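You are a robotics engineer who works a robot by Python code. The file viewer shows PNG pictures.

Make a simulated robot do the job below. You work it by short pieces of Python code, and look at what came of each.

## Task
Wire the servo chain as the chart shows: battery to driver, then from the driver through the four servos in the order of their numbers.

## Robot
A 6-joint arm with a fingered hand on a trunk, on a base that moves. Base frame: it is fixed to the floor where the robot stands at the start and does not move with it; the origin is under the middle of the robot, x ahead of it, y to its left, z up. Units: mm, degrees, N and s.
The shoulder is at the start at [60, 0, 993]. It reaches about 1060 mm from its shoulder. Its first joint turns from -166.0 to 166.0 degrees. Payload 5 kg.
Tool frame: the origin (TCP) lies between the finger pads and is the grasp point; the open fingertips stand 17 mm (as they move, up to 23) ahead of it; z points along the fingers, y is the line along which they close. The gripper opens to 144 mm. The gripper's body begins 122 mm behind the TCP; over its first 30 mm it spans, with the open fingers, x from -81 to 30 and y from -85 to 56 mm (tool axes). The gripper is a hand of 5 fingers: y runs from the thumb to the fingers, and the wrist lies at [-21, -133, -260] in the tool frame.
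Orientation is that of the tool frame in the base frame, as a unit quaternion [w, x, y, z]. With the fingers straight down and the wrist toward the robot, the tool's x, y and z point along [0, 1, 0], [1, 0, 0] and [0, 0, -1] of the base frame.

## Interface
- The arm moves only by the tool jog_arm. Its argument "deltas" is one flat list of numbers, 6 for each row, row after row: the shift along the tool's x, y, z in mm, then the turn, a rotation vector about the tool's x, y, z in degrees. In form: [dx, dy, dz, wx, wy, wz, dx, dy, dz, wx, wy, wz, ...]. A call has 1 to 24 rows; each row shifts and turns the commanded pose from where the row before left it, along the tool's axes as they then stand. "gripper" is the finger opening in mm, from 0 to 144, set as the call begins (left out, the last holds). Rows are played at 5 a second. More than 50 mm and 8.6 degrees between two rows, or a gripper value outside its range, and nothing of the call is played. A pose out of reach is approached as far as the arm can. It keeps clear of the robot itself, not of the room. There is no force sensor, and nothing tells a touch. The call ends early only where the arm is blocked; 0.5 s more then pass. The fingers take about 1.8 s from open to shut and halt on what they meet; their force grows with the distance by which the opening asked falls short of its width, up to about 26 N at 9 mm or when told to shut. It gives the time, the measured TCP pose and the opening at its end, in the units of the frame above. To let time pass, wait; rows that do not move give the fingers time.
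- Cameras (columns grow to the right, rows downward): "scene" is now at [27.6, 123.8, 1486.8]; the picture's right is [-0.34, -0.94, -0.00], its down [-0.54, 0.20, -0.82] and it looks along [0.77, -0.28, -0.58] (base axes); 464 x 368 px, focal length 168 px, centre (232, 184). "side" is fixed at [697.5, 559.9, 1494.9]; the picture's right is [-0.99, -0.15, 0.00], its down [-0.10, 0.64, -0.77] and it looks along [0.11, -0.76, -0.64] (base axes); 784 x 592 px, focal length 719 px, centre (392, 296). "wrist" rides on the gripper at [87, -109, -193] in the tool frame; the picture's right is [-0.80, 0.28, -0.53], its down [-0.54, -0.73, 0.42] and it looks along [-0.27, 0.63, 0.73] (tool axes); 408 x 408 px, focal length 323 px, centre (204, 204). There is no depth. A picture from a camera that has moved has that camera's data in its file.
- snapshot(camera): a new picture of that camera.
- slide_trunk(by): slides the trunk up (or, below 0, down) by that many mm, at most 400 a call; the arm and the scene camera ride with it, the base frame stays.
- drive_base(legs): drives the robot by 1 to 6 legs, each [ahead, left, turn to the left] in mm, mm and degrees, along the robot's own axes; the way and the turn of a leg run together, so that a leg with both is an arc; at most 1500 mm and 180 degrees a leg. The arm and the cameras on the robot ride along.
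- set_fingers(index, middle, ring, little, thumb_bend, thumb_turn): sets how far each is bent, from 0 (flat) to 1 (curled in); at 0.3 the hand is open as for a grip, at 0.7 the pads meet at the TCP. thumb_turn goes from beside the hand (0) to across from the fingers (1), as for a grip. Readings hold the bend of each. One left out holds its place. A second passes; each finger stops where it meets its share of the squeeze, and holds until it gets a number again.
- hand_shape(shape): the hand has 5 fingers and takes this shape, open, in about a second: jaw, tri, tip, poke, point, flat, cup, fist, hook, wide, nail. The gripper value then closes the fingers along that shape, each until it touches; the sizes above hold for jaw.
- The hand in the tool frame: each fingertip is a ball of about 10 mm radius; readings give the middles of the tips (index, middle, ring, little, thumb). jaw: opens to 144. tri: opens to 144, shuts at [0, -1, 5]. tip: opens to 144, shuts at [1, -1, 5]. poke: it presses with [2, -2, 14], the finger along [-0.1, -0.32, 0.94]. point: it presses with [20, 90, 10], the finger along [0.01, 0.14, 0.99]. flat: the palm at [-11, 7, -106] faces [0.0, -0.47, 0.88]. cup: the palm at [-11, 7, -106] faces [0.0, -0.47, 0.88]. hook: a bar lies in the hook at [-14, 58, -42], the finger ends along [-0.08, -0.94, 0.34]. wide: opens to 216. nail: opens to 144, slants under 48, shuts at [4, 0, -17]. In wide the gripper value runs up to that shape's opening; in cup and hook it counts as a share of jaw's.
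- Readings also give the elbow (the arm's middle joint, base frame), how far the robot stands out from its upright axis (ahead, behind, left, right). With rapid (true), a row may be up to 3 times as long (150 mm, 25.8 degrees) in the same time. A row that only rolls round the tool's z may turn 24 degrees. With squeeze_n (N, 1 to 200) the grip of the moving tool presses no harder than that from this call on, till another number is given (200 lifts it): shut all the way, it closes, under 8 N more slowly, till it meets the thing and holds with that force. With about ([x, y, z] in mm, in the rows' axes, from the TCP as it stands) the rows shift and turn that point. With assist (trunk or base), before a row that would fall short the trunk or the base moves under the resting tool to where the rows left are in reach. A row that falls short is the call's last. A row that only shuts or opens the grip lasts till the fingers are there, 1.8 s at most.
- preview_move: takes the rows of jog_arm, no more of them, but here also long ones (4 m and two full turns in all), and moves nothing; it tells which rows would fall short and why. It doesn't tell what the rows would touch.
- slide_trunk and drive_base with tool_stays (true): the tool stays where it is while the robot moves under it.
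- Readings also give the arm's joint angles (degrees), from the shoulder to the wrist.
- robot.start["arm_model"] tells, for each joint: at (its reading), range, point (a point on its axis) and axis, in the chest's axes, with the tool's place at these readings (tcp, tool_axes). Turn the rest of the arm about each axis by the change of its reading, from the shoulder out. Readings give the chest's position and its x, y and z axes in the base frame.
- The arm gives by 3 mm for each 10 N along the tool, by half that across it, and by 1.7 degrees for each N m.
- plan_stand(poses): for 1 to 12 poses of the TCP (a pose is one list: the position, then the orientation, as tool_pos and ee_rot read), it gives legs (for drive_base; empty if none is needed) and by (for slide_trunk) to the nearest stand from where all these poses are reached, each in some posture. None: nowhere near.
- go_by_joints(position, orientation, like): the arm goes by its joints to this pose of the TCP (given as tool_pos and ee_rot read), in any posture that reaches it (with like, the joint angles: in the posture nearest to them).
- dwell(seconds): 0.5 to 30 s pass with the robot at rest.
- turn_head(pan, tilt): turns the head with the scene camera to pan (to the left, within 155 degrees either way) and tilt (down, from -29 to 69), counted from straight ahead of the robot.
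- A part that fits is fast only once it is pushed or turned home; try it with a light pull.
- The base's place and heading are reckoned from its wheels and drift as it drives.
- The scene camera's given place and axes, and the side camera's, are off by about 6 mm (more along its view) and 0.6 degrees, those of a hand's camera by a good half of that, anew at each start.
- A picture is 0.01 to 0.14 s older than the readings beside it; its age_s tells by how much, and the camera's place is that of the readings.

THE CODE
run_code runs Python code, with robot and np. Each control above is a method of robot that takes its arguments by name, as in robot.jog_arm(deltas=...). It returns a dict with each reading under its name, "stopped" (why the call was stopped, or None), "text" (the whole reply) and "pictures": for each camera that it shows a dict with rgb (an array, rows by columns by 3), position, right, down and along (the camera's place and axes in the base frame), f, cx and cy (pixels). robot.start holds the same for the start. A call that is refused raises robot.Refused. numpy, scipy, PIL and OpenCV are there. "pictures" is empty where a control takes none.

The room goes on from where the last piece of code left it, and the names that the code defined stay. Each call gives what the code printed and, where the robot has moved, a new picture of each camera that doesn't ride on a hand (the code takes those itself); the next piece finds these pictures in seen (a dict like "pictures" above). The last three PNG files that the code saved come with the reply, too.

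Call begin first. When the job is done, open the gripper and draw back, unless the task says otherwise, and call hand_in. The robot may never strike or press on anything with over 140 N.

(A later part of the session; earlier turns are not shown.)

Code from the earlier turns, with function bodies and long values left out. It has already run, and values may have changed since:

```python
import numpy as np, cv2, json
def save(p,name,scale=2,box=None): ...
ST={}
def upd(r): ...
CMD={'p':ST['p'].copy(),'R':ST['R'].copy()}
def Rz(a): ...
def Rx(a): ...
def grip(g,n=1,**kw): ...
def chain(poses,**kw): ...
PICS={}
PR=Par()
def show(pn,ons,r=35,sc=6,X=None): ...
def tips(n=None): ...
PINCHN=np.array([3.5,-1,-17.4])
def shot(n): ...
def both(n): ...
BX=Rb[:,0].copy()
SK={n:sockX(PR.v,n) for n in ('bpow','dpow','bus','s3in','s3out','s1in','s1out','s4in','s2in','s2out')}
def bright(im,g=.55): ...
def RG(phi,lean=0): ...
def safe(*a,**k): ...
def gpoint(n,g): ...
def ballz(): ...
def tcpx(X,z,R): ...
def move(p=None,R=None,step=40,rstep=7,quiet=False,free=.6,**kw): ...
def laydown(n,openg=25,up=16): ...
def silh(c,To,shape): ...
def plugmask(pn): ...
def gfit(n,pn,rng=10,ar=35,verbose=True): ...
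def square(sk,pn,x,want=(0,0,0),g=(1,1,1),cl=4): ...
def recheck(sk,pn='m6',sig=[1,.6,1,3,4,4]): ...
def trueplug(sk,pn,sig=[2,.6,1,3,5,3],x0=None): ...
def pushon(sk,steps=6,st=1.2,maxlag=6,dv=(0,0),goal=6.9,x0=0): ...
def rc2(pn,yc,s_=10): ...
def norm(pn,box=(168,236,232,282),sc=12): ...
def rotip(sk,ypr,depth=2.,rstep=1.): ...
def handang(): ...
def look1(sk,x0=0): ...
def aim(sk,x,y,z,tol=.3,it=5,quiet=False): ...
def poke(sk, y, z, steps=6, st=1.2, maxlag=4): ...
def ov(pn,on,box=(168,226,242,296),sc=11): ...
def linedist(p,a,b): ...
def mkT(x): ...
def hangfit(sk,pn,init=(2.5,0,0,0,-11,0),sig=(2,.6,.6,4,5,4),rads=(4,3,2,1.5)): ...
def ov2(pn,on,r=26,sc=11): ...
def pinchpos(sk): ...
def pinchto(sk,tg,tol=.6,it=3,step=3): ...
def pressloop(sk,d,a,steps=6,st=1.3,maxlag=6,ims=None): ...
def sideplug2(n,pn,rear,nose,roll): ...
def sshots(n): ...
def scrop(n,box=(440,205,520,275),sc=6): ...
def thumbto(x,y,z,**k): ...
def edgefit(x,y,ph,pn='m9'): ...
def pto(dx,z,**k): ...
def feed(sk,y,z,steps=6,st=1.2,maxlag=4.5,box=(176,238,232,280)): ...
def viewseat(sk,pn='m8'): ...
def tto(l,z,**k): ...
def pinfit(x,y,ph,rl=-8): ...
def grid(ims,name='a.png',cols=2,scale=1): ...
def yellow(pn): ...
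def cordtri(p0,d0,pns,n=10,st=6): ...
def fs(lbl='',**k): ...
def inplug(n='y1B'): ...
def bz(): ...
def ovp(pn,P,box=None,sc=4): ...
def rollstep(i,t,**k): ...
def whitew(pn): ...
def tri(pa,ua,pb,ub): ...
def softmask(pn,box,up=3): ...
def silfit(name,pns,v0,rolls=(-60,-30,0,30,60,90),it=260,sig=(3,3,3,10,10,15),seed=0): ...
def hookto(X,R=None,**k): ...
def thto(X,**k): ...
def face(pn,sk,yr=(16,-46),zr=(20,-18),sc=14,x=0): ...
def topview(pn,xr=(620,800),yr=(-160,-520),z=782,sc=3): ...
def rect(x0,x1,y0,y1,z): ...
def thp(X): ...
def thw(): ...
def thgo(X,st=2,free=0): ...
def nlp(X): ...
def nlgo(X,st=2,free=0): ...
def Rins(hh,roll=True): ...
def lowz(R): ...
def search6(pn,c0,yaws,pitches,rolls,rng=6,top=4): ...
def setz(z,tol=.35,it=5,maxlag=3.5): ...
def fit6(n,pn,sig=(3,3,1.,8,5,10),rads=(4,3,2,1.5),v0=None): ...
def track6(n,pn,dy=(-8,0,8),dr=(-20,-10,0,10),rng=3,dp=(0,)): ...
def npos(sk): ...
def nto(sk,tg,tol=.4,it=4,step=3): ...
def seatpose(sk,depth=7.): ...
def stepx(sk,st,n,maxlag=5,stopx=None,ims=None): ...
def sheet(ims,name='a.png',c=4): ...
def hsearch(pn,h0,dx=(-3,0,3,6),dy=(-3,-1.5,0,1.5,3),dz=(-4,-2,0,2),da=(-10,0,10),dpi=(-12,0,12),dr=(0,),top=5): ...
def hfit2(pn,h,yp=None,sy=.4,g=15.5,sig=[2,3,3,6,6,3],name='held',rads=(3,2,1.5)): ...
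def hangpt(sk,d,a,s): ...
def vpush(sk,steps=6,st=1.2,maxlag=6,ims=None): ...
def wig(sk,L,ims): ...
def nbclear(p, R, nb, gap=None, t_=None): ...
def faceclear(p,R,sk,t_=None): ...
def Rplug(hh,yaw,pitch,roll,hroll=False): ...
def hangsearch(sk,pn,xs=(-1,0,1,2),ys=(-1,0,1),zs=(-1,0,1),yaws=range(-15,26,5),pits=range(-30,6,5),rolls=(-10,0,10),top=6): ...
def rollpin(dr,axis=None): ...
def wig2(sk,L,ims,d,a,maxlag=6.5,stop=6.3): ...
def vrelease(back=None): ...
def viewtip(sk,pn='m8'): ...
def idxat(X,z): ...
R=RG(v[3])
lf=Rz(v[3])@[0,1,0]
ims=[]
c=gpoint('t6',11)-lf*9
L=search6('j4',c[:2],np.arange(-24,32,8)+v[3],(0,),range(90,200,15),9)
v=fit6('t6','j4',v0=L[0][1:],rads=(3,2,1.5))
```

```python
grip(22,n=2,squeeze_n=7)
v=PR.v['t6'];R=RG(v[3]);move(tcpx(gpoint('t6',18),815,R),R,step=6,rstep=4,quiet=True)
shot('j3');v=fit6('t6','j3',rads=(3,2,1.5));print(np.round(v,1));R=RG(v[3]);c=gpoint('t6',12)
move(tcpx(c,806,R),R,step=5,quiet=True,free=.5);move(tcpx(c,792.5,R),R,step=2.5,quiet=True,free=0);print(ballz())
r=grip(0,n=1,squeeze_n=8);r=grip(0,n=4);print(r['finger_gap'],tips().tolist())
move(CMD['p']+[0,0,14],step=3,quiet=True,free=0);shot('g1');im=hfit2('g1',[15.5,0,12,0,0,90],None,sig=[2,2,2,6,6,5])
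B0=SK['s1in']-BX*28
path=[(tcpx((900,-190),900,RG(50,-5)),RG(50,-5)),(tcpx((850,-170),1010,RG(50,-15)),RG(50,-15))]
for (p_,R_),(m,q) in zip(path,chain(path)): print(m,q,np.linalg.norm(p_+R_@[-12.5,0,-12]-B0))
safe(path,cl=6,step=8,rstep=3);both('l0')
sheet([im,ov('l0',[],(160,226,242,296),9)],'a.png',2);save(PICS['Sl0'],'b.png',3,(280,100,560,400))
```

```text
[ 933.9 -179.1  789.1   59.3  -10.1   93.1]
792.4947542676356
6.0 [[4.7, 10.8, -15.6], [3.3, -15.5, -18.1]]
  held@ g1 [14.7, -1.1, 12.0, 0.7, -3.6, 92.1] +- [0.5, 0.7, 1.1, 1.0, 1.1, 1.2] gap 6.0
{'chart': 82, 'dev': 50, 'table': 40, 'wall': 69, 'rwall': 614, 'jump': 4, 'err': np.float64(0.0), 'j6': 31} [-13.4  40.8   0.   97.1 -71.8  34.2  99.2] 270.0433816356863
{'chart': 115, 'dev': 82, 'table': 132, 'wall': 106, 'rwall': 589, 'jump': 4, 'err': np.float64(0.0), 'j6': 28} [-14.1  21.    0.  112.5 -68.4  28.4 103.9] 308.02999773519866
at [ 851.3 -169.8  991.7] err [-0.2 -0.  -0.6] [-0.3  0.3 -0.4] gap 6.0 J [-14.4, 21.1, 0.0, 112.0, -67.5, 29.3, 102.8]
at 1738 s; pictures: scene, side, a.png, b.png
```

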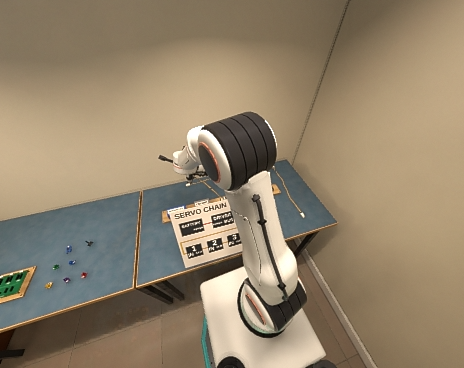

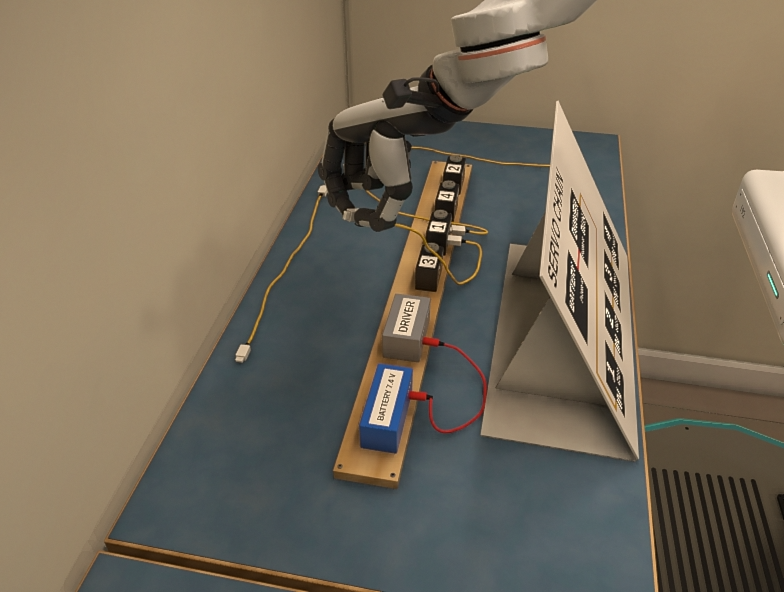

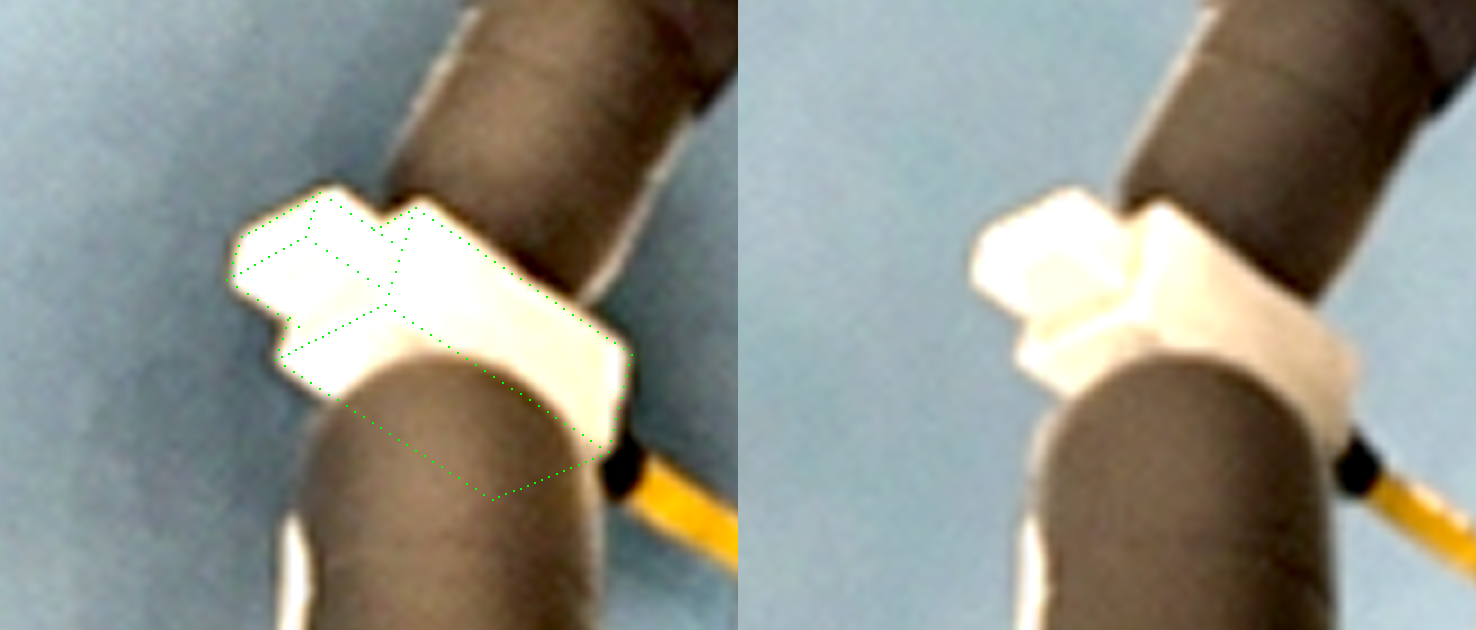

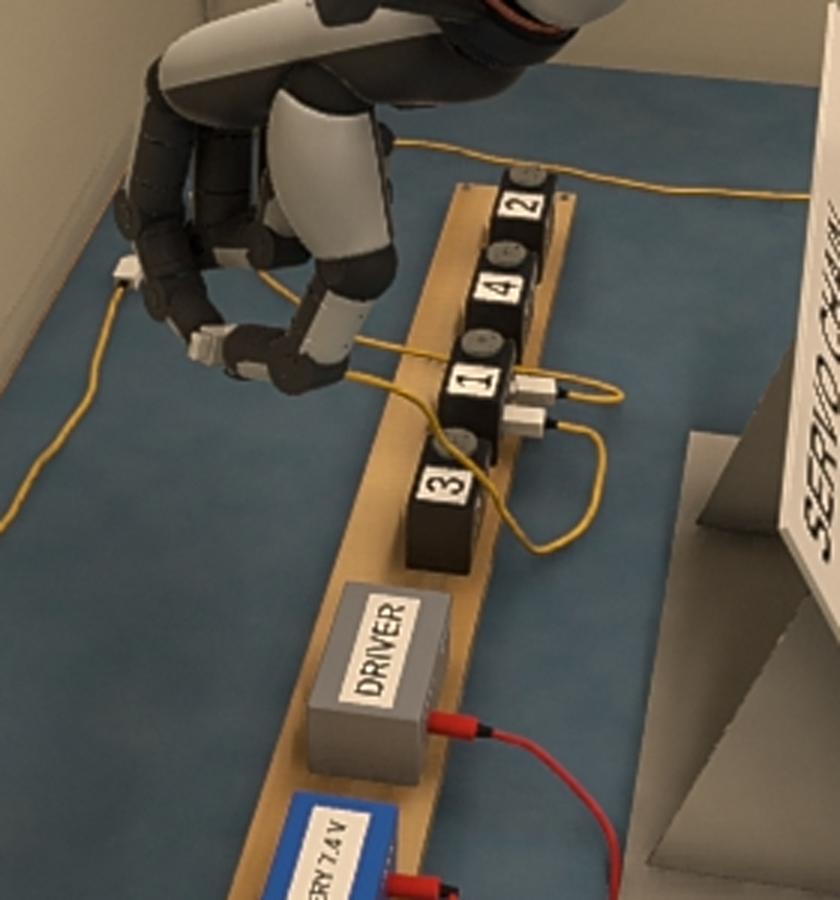

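```python
ims=[];R=RG(50,-15)
tail=lambda:ST['p']+ST['R']@[-12.5,0,-12]
u=np.array([.3,.55,.78]);u/=np.linalg.norm(u)
for i,st in enumerate((32,18,12)):
    safe([(CMD['p']+u*st,R)],cl=6,step=4,rstep=2);both('l%d'%i);print(np.linalg.norm(tail()-B0),ST['r']['finger_gap']);ims.append(cv2.resize(PICS['Sl%d'%i]['rgb'][130:330,340:520],None,fx=3.5,fy=3.5,interpolation=cv2.INTER_CUBIC))
sheet(ims,'a.png',3);sheet([ov('l2',[],(160,226,242,296),7)],'b.png',1)
```

```text
at [ 861.4 -152.1 1016.5] err [ 0.4  0.1 -0.4] [-0.  -0.1  0.2] gap 6.0 J [-15.9, 20.4, 0.0, 109.1, -63.0, 32.0, 97.0]
338.78841744735587 6.0
at [ 867.1 -141.3 1030.2] err [ 0.5  0.9 -0.5] [-0.  -0.1  0.2] gap 6.0 J [-16.9, 20.3, 0.0, 107.0, -60.5, 34.3, 93.6]
356.8435099559262 6.0
at [ 871.8 -134.6 1040.6] err [1.3 0.5 0.8] [-0.1 -0.1 -0.4] gap 5.5 J [-17.6, 20.4, 0.0, 105.2, -59.2, 36.5, 91.6]
369.7342700517332 5.5
at 1742 s; pictures: scene, side, a.png, b.png
```

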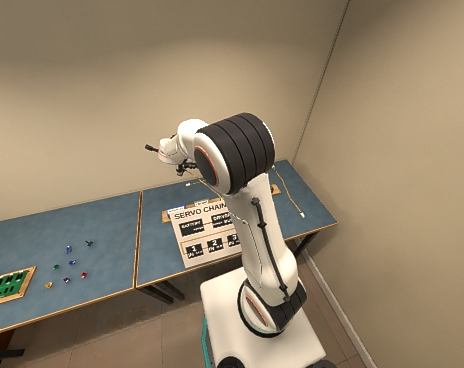

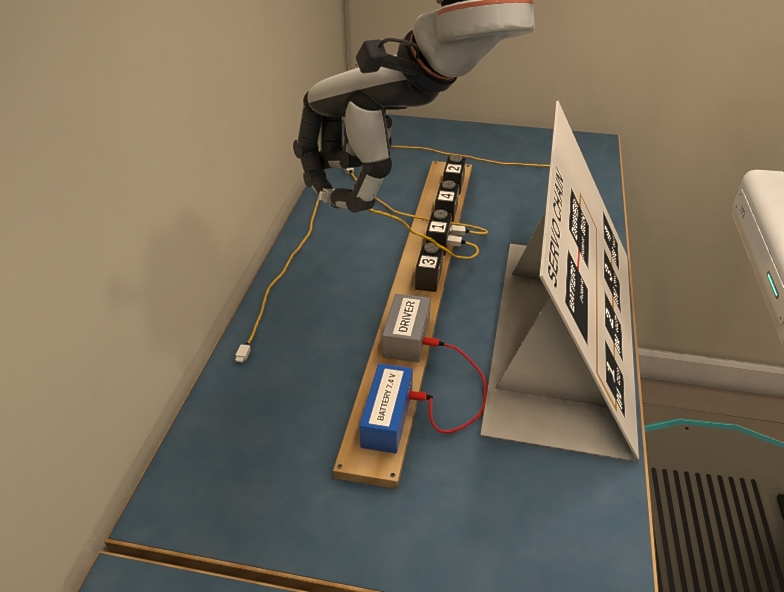

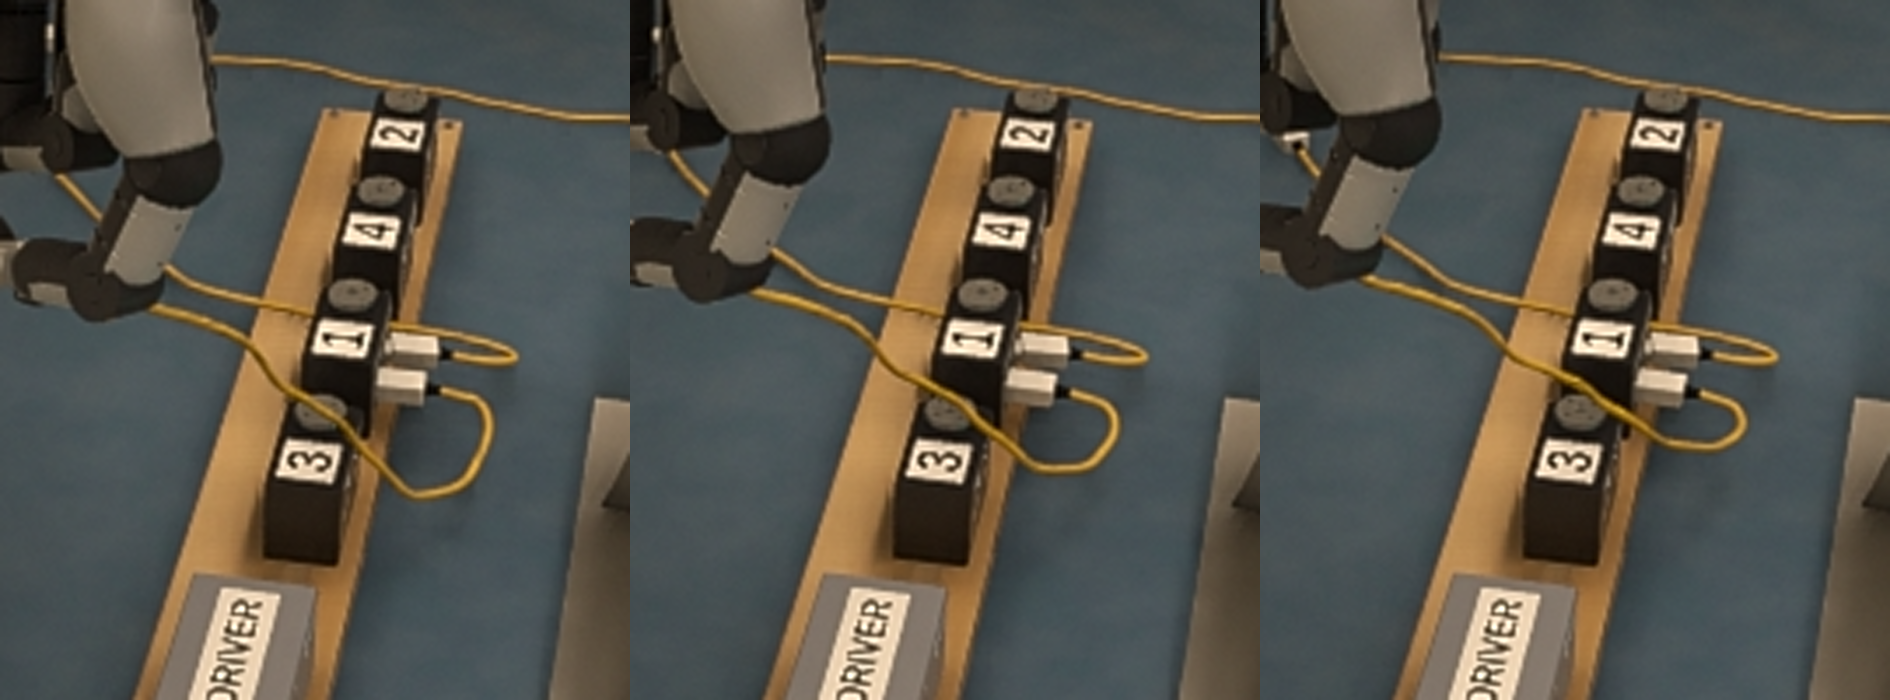

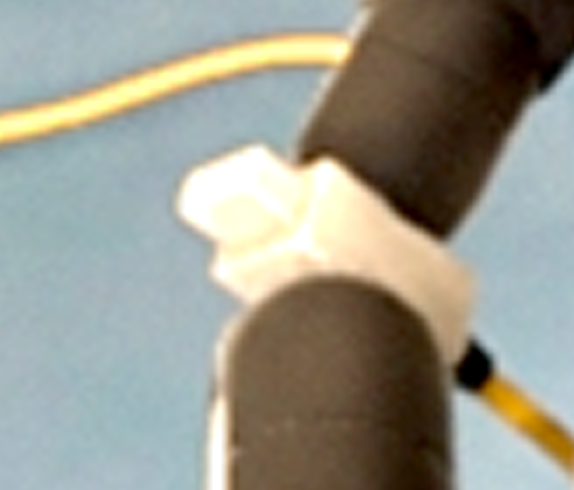

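```python
safe([(CMD['p']+u*7,R)],cl=6,step=3,rstep=2);upd(robot.dwell(seconds=3));both('l0');print(np.linalg.norm(tail()-B0))
path=[(tcpx((915,-250),1075,RG(40,-12)),RG(40,-12)),(tcpx((950,-345),1040,RG(35,-8)),RG(35,-8)),(tcpx((950,-350),930,RG(35,-4)),RG(35,-4))]
for (p_,R_),(m,q) in zip(path,chain(path)): print(m,q,np.linalg.norm(p_+R_@[-12.5,0,-12]-B0))
safe(path[:2],cl=6,step=8,rstep=3);both('l1');safe(path[2:],cl=6,step=8,rstep=3);both('l2')
sheet([cv2.resize(PICS['Sl%d'%i]['rgb'][130:330,340:520],None,fx=3.5,fy=3.5,interpolation=cv2.INTER_CUBIC) for i in range(3)],'a.png',3);save(bright(PICS['l2']['rgb'],.7),'c.png',2)
```

```text
at [ 872.3 -131.2 1045.6] err [-1.1 -0.3 -0.1] [-0.1 -0.   0.1] gap 5.5 J [-17.7, 20.3, 0.0, 104.4, -58.1, 37.0, 89.8]
375.3171516457459
{'chart': 185, 'dev': 214, 'table': 275, 'wall': 88, 'rwall': 554, 'jump': 2, 'err': np.float64(0.0), 'j6': 38} [ -7.6  24.9   0.   95.3 -54.6  43.4  80.2] 339.29055784025434
{'chart': 236, 'dev': 224, 'table': 250, 'wall': 50, 'rwall': 468, 'jump': 2, 'err': np.float64(0.0), 'j6': 44} [ -0.1  34.3   0.   85.3 -54.1  45.9  73.9] 310.23847829628295
{'chart': 169, 'dev': 143, 'table': 140, 'wall': 48, 'rwall': 467, 'jump': 2, 'err': np.float64(0.0), 'j6': 42} [ -0.5  45.    0.   83.9 -61.9  42.4  83.9] 246.28578742492024
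at [ 948.7 -346.  1023. ] err [-1.   0.4  0.7] [ 0.1 -0.3 -0.2] gap 4.6 J [-0.2, 33.8, 0.0, 85.9, -54.5, 45.7, 74.7]
at [ 948.2 -350.7  910.4] err [-0.5  1.4 -2. ] [-0.1  0.1  0.1] gap 4.6 J [-0.7, 44.8, 0.0, 84.3, -62.1, 42.7, 84.0]
at 1757 s; pictures: scene, side, a.png, c.png
```

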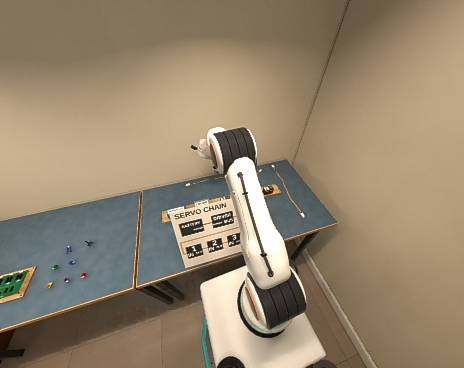

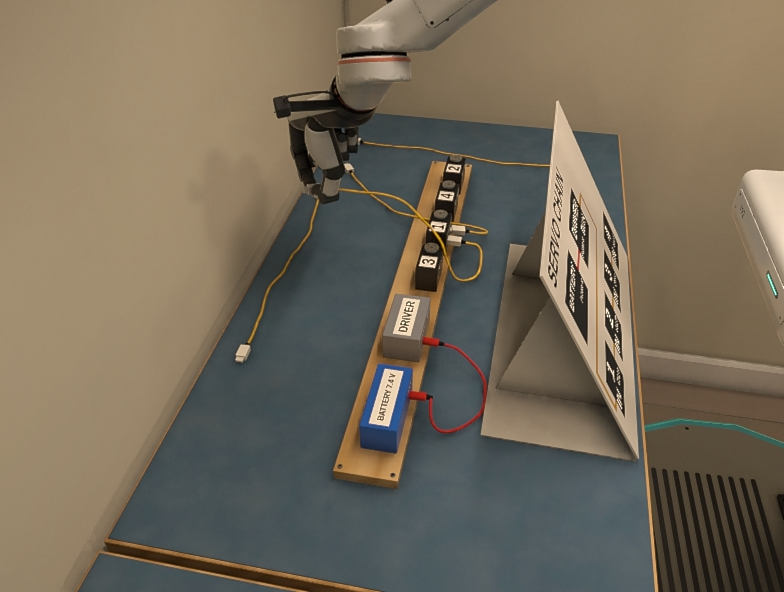

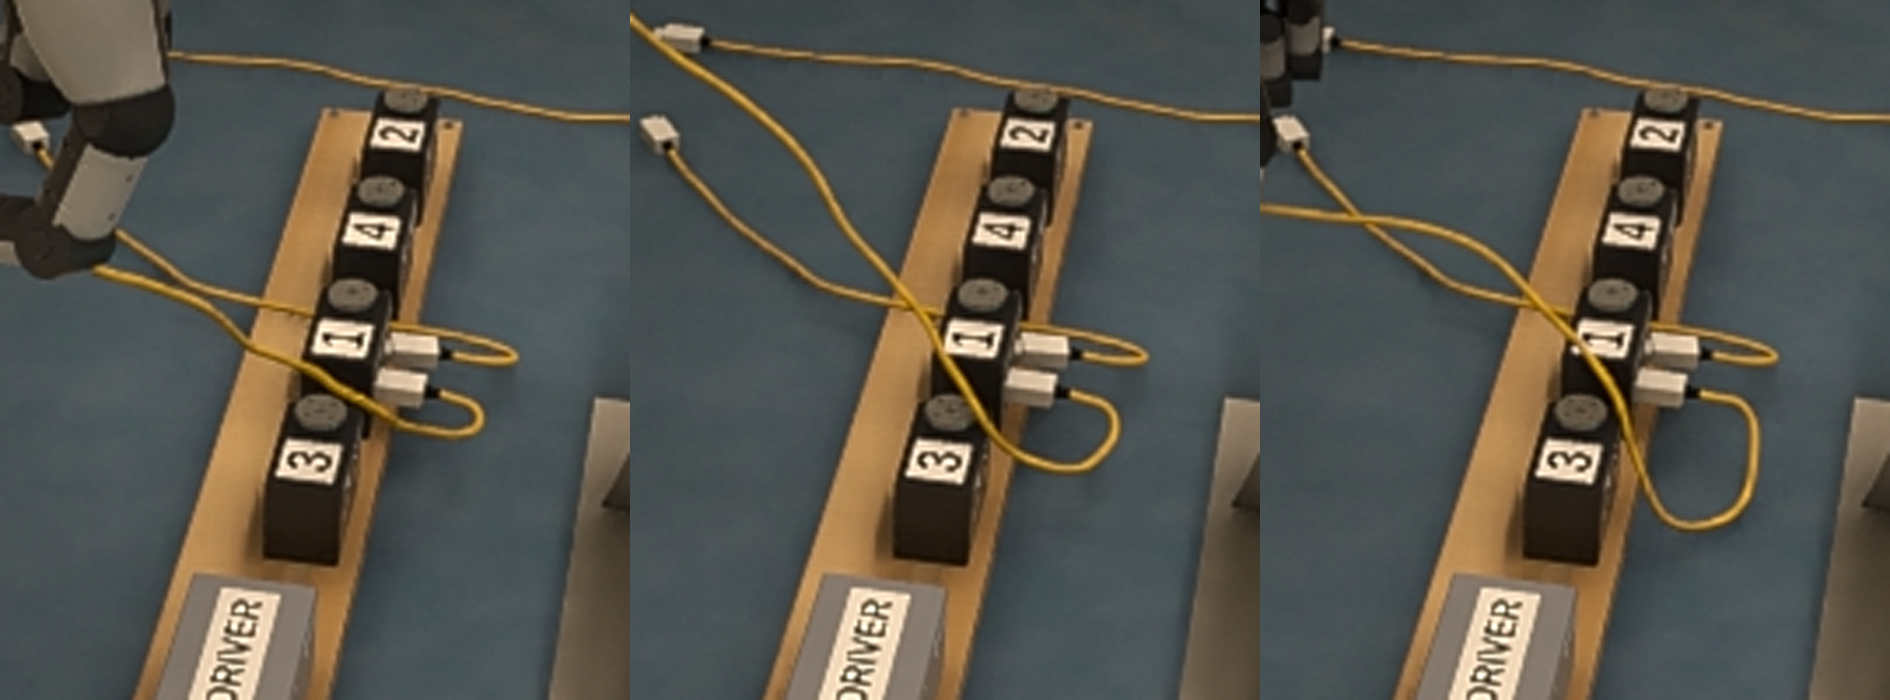

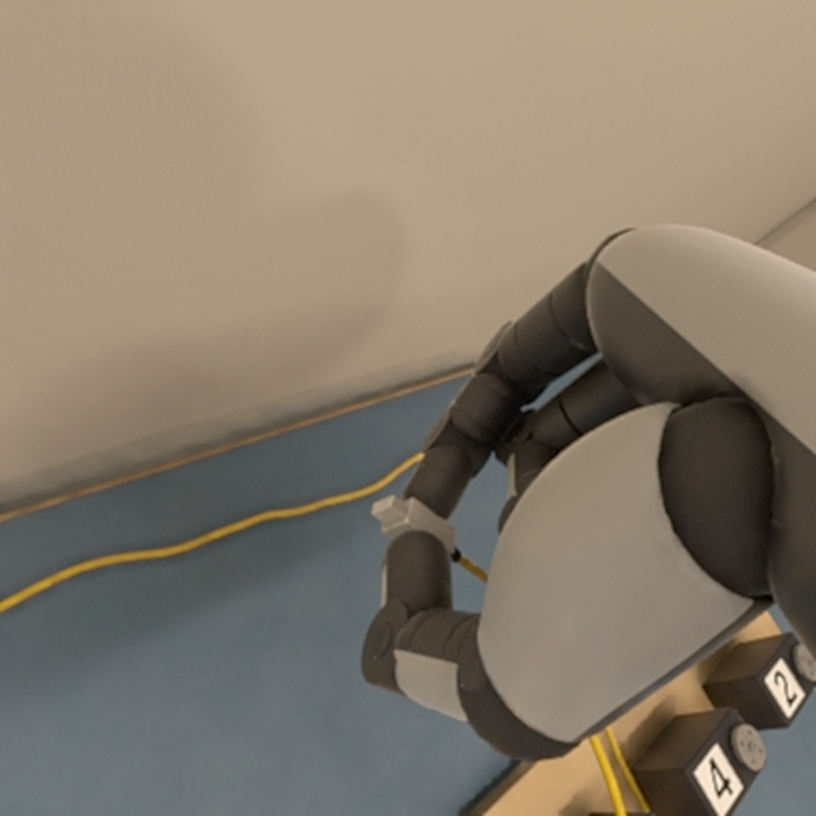

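```python
path=[(tcpx((880,-210),930,RG(35,0)),RG(35,0)),(tcpx((875,-150),880,RG(40)),RG(40))]
for (p_,R_),(m,q) in zip(path,chain(path)): print(m,q,np.linalg.norm(p_+R_@[-12.5,0,-12]-B0))
safe(path[:1],cl=6,step=8,rstep=3);both('l1');safe(path[1:],cl=6,step=8,rstep=3);both('l2')
sheet([cv2.resize(PICS['Sl%d'%i]['rgb'][190:390,300:520],None,fx=4,fy=4,interpolation=cv2.INTER_CUBIC) for i in (1,2)],'a.png',2)
```

```text
{'chart': 139, 'dev': 89, 'table': 139, 'wall': 59, 'rwall': 488, 'jump': 2, 'err': np.float64(0.0), 'j6': 44} [-15.4  39.7   0.   92.8 -65.8  53.9  92.4] 254.3622657078681
{'chart': 95, 'dev': 41, 'table': 90, 'wall': 125, 'rwall': 620, 'jump': 2, 'err': np.float64(0.0), 'j6': 51} [-20.5  45.3   0.   91.5 -68.4  51.   98.2] 281.97546965400255
at [ 878.2 -211.6  913.5] err [0.5 1.2 0.9] [-0.1  0.3 -0.2] gap 4.6 J [-15.5, 39.9, 0.0, 92.3, -65.5, 54.7, 91.6]
at [ 872.1 -153.4  862.5] err [-0.9 -0.4 -0.1] [-0.3 -0.1  0.2] gap 5.3 J [-20.7, 45.3, 0.0, 91.7, -68.9, 51.0, 98.6]
at 1764 s; pictures: scene, side, a.png
```

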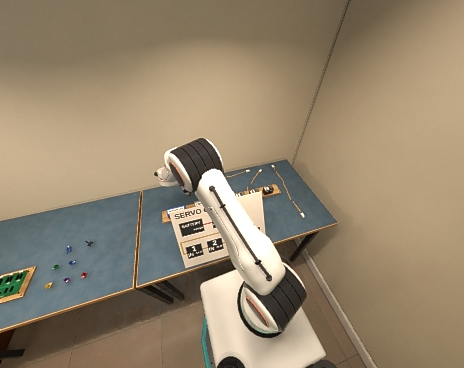

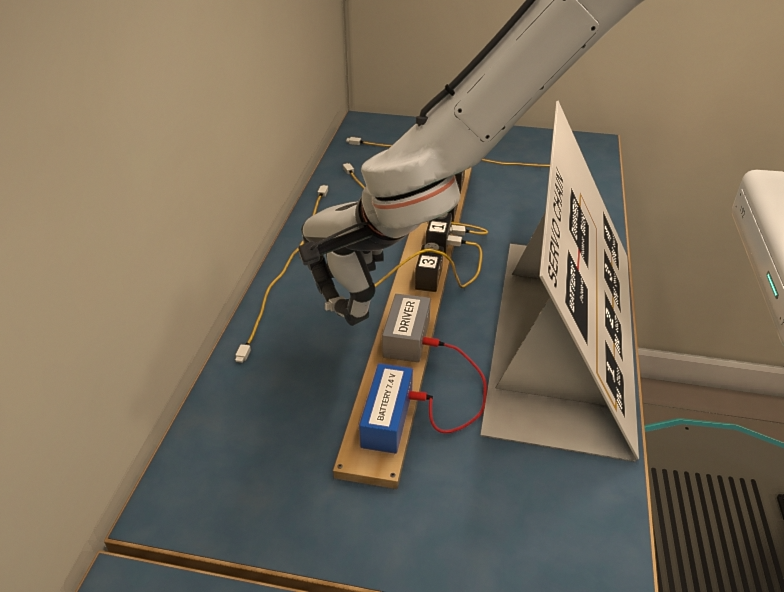

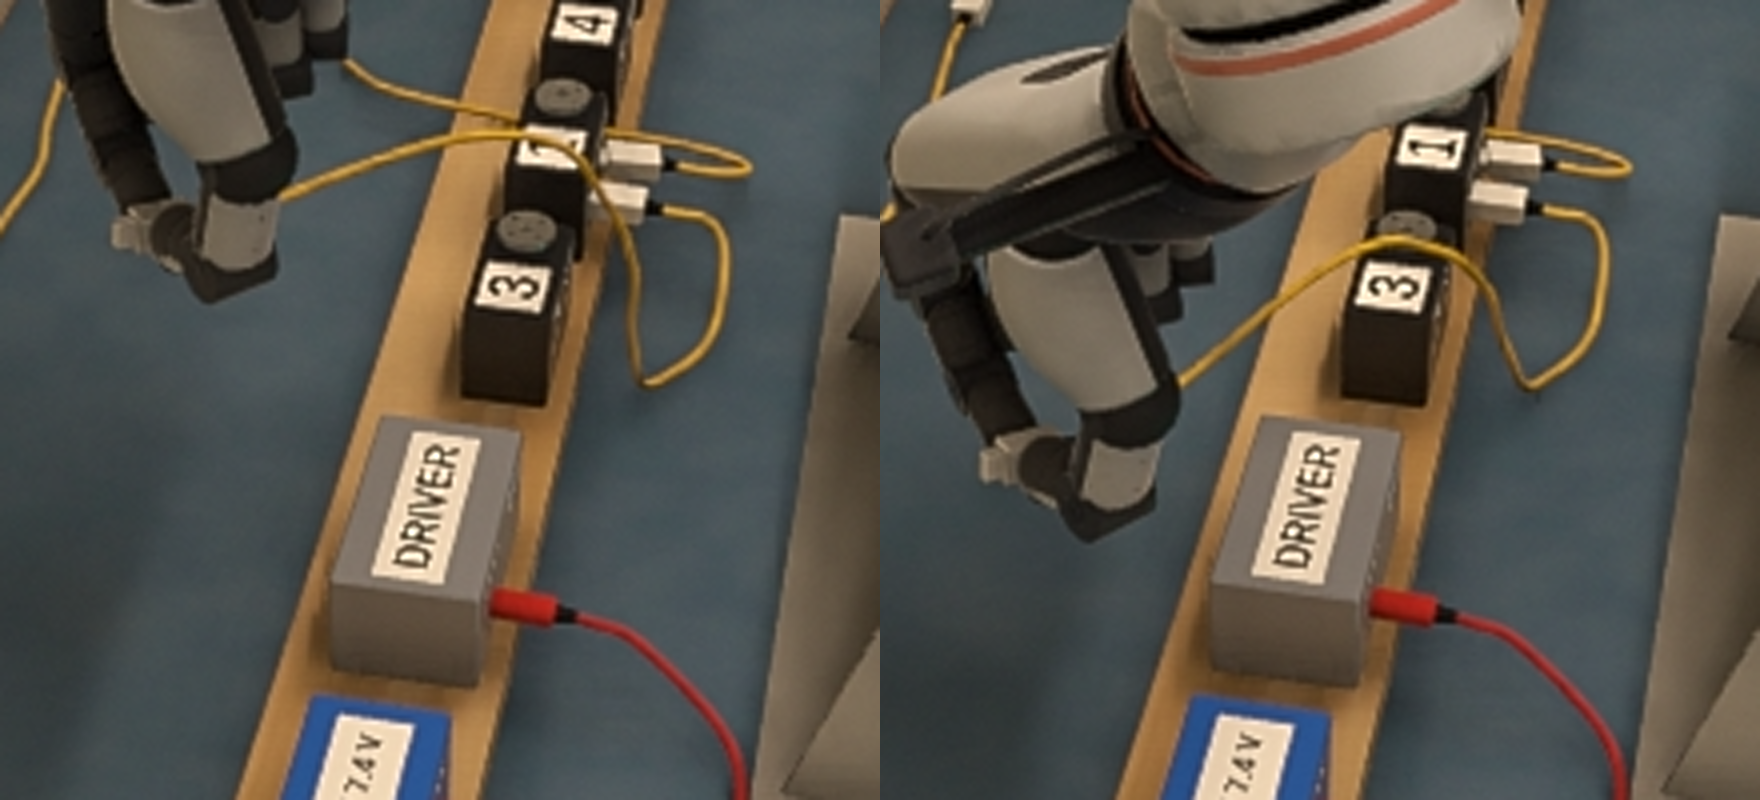

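```python
R3=RG(30)@Rx(-30)
path=[(tcpx((925,-150),870,RG(35)@Rx(-15)),RG(35)@Rx(-15)),(tcpx((935,-150),835,R3),R3)]
for (p_,R_),(m,q) in zip(path,chain(path)): print(m,q,np.linalg.norm(p_+R_@[-12.5,0,-12]-B0))
safe(path[:1],cl=6,step=6,rstep=2);both('l1');safe(path[1:],cl=6,step=6,rstep=2);both('l2')
sheet([cv2.resize(PICS['Sl%d'%i]['rgb'][190:390,290:510],None,fx=4,fy=4,interpolation=cv2.INTER_CUBIC) for i in (1,2)],'a.png',2);save(bright(PICS['l2']['rgb'],.7),'c.png',2)
```

```text
{'chart': 72, 'dev': 50, 'table': 70, 'wall': 89, 'rwall': 665, 'jump': 6, 'err': np.float64(0.0), 'j6': 56} [-24.5  56.7   0.   78.9 -85.5  67.  106.8] 308.8732710727555
{'chart': 16, 'dev': 59, 'table': 24, 'wall': 90, 'rwall': 691, 'jump': 7, 'err': np.float64(0.0), 'j6': 73} [ -28.5   70.8    0.    66.3 -100.    85.7  109.6] 311.7351461858689
at [ 925.3 -156.   854. ] err [0.  0.5 0.5] [ 0.2 -0.   0.1] gap 5.1 J [-24.5, 56.6, 0.0, 78.9, -85.3, 66.8, 106.7]
at [ 936.8 -160.8  820.2] err [ 0.  -0.8 -0.2] [ 0.   0.1 -0.3] gap 5.1 J [-28.5, 71.0, 0.0, 65.9, -99.8, 86.0, 109.2]
at 1769 s; pictures: scene, side, a.png, c.png
```

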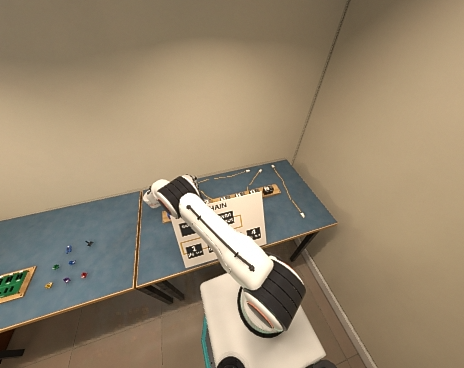

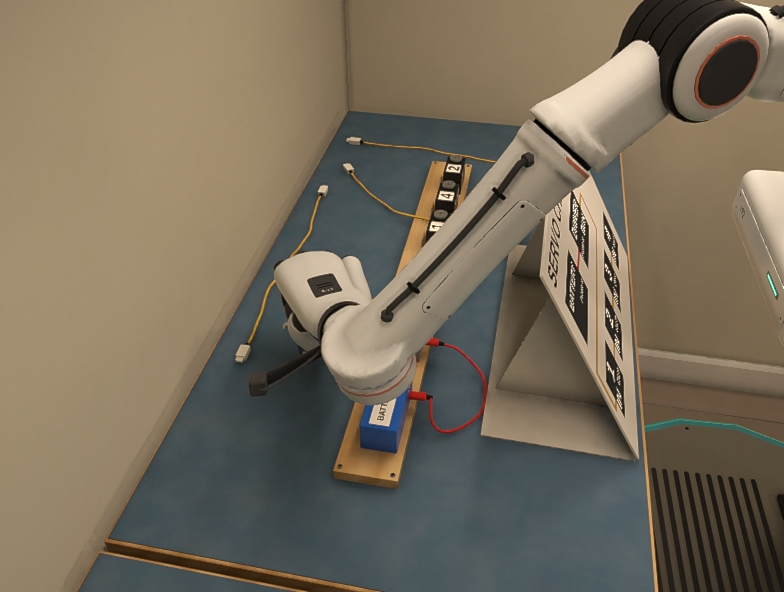

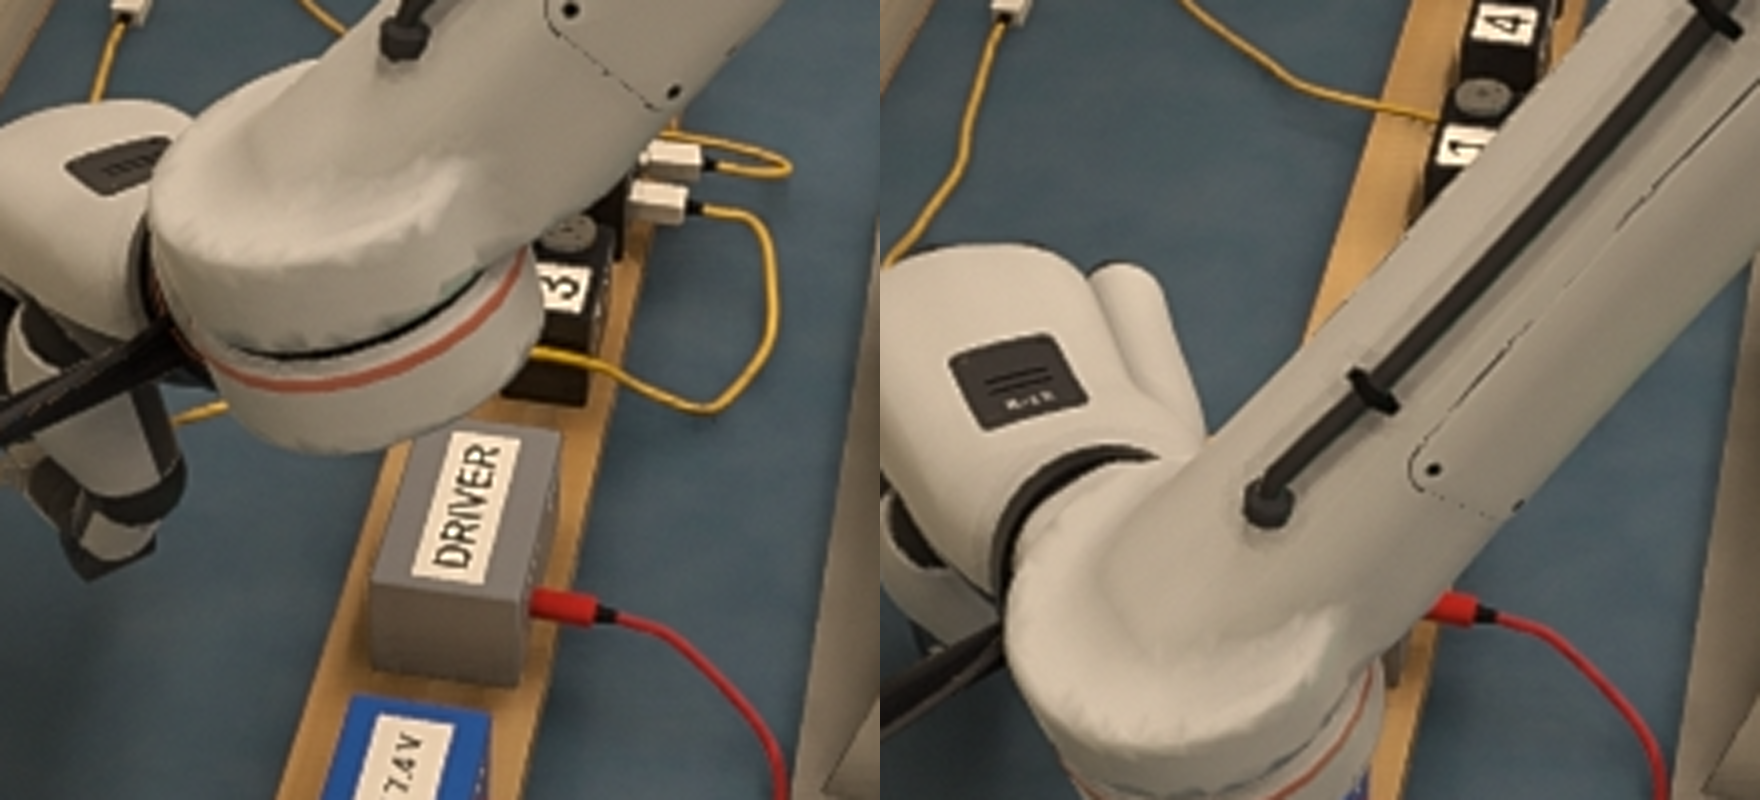

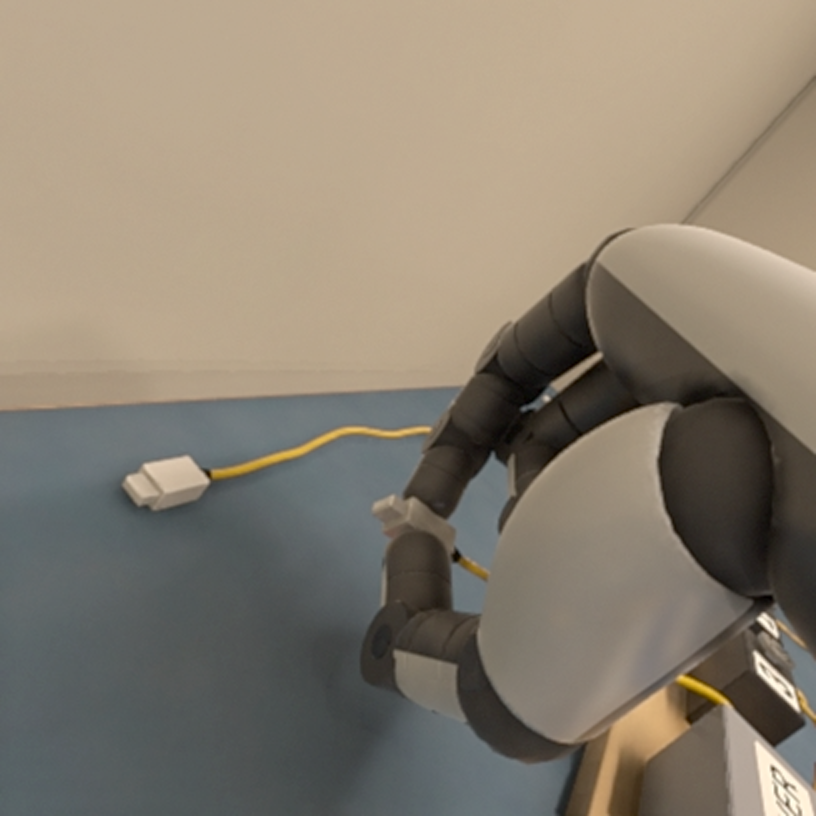

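```python
R3=RG(36)@Rx(-16)
path=[(tcpx((932,-165),825,R3),R3),(tcpx((930,-170),803,R3),R3)]
for m,q in chain(path+[(tcpx((930,-170),797,R3),R3)]): print(m)
for p_,R_ in path: move(p_,R_,step=4,rstep=2,quiet=True,free=.4)
setz(798,maxlag=1.2);shot('g4')
move(CMD['p']+[0,0,1.5],step=2,quiet=True,free=0,gripper=13.);shot('g5')
move(CMD['p']+[0,0,4]+Rz(36)@[0,4,0],step=2,quiet=True,free=0,gripper=32.);shot('g6')
move(CMD['p']+[0,0,24]-Rz(36)@[8,0,0],RG(36),step=4,rstep=3,quiet=True);upd(robot.dwell(seconds=.6));both('g7')
sheet([ov(n,[],(150,200,270,320),4) for n in ('g4','g5','g6','g7')],'a.png',4);save(PICS['Sg7'],'b.png',4,(280,200,520,400))
L=search6('g7',(928,-168),range(15,75,10),(0,),range(0,180,15),9)
v=fit6('t6','g7',v0=L[0][1:],rads=(3,2,1.5));print(np.round(L[0],1),np.round(v,1));save(bright(show('g7',['t6'],60,6),.8),'c.png',1)
```

```text
{'chart': 24, 'dev': 57, 'table': 24, 'wall': 81, 'rwall': 670, 'jump': 7, 'err': np.float64(0.0), 'j6': 65}
{'chart': 34, 'dev': 54, 'table': 2, 'wall': 83, 'rwall': 665, 'jump': 2, 'err': np.float64(0.0), 'j6': 64}
{'chart': 31, 'dev': 52, 'table': -4, 'wall': 83, 'rwall': 665, 'jump': 1, 'err': np.float64(0.0), 'j6': 64}
ballz 800.77 cmd-meas [ 0.7 -0.6 -1.8]
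[ 594.   941.8 -163.2  787.1   45.     0.    90. ] [ 942.8 -161.5  787.    46.7   -1.5   94.2]
at 1781 s; pictures: scene, side, a.png, b.png, c.png
```

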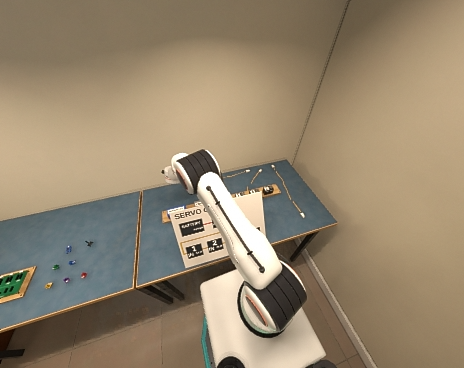

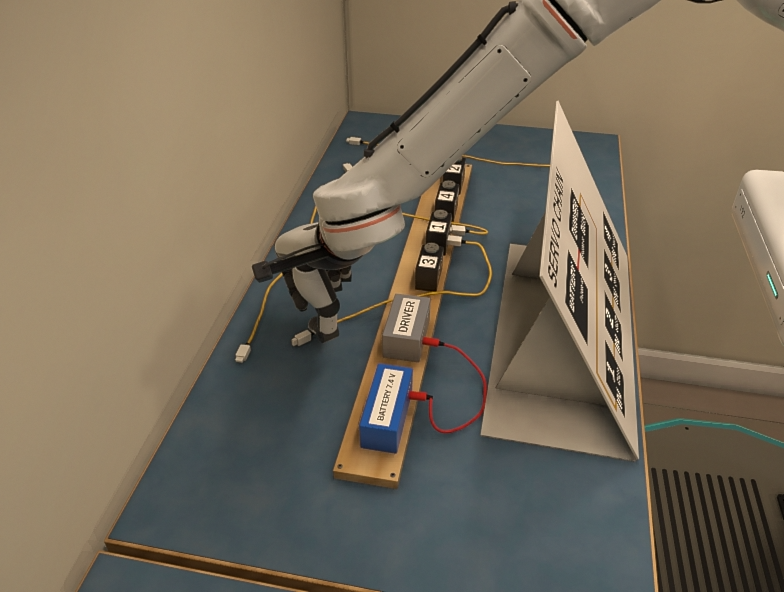

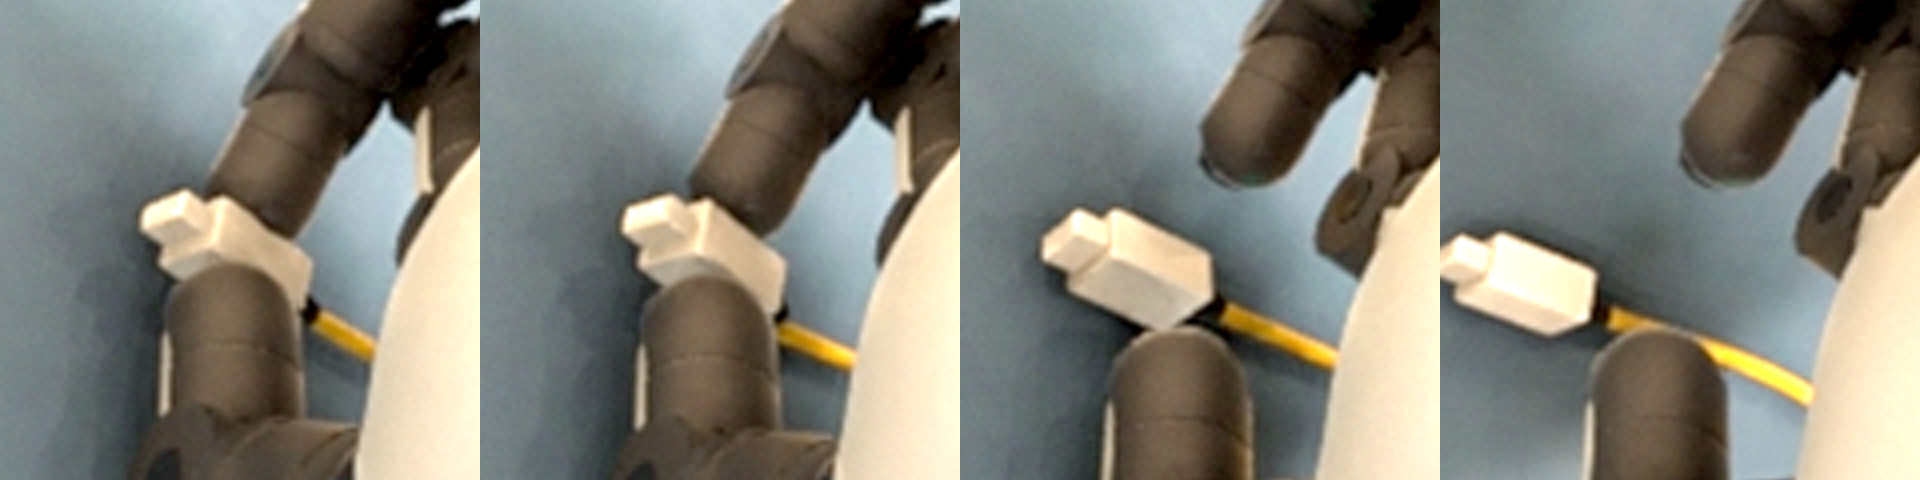

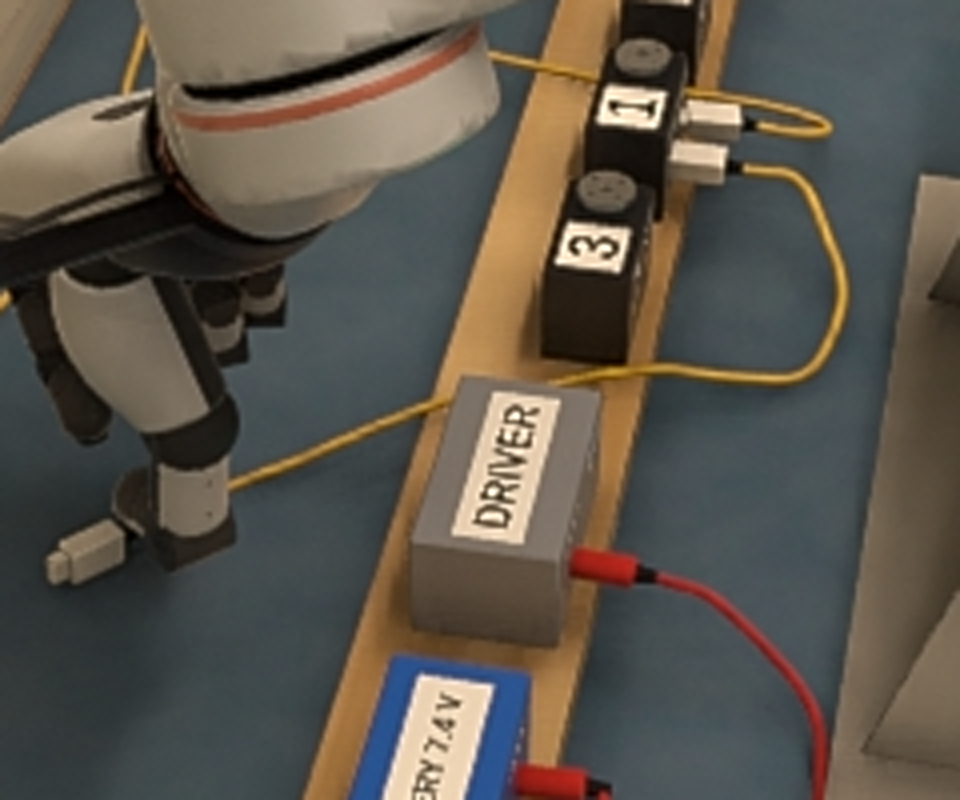

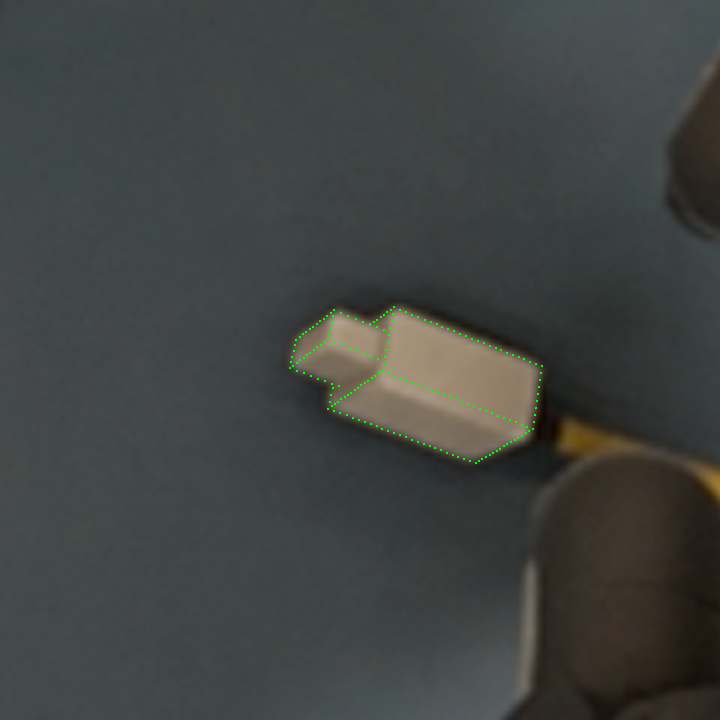

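```python
def toppleL(n='t6',g=10,back=True):
    v=PR.v[n];R=RG(v[3]);lf=Rz(v[3])@[0,1,0]
    if ST['r']['finger_gap']<36: grip(40,n=2)
    ti=tips()[0]-PINCHN;off=R@ti;off[2]=0
    idxat=lambda X,z: tcpx(X-off,z,R)
    safe([(idxat(gpoint(n,g)-lf*16.5,815),R)],cl=6,step=8,rstep=3)
    shot('j3');v=fit6(n,'j3',rads=(3,2,1.5));print(np.round(v,1))
    move(idxat(gpoint(n,g)-lf*16.5,803),R,step=3,quiet=True,free=.3);setz(803)
    ims=[]
    for i,(dy,dz) in enumerate([(3.5,0),(2.5,1),(2.5,1.1),(2.5,.9),(2.5,.5),(3,0),(3,-.5),(3,-1.5)]):
        move(CMD['p']+lf*dy+[0,0,dz],step=1.5,quiet=True,free=0);shot('d%d'%i);ims.append(cv2.resize(bright(PICS['d%d'%i]['rgb'][195:295,160:260],.8),(448,448),interpolation=cv2.INTER_CUBIC))
    return ims
ims=toppleL();sheet(ims)
```

```text
at [ 922.8 -159.7  798.9] err [-0.9  0.7  1.3] [ 0.  -0.1  0. ] gap 37.5 J [-17.5, 56.4, 0.0, 81.6, -70.6, 43.7, 96.5]
[ 942.6 -160.2  787.8   46.7   -1.7   92.9]
ballz 802.72 cmd-meas [-1.  -1.   0.6]
at 1791 s; pictures: scene, side, a.png
```

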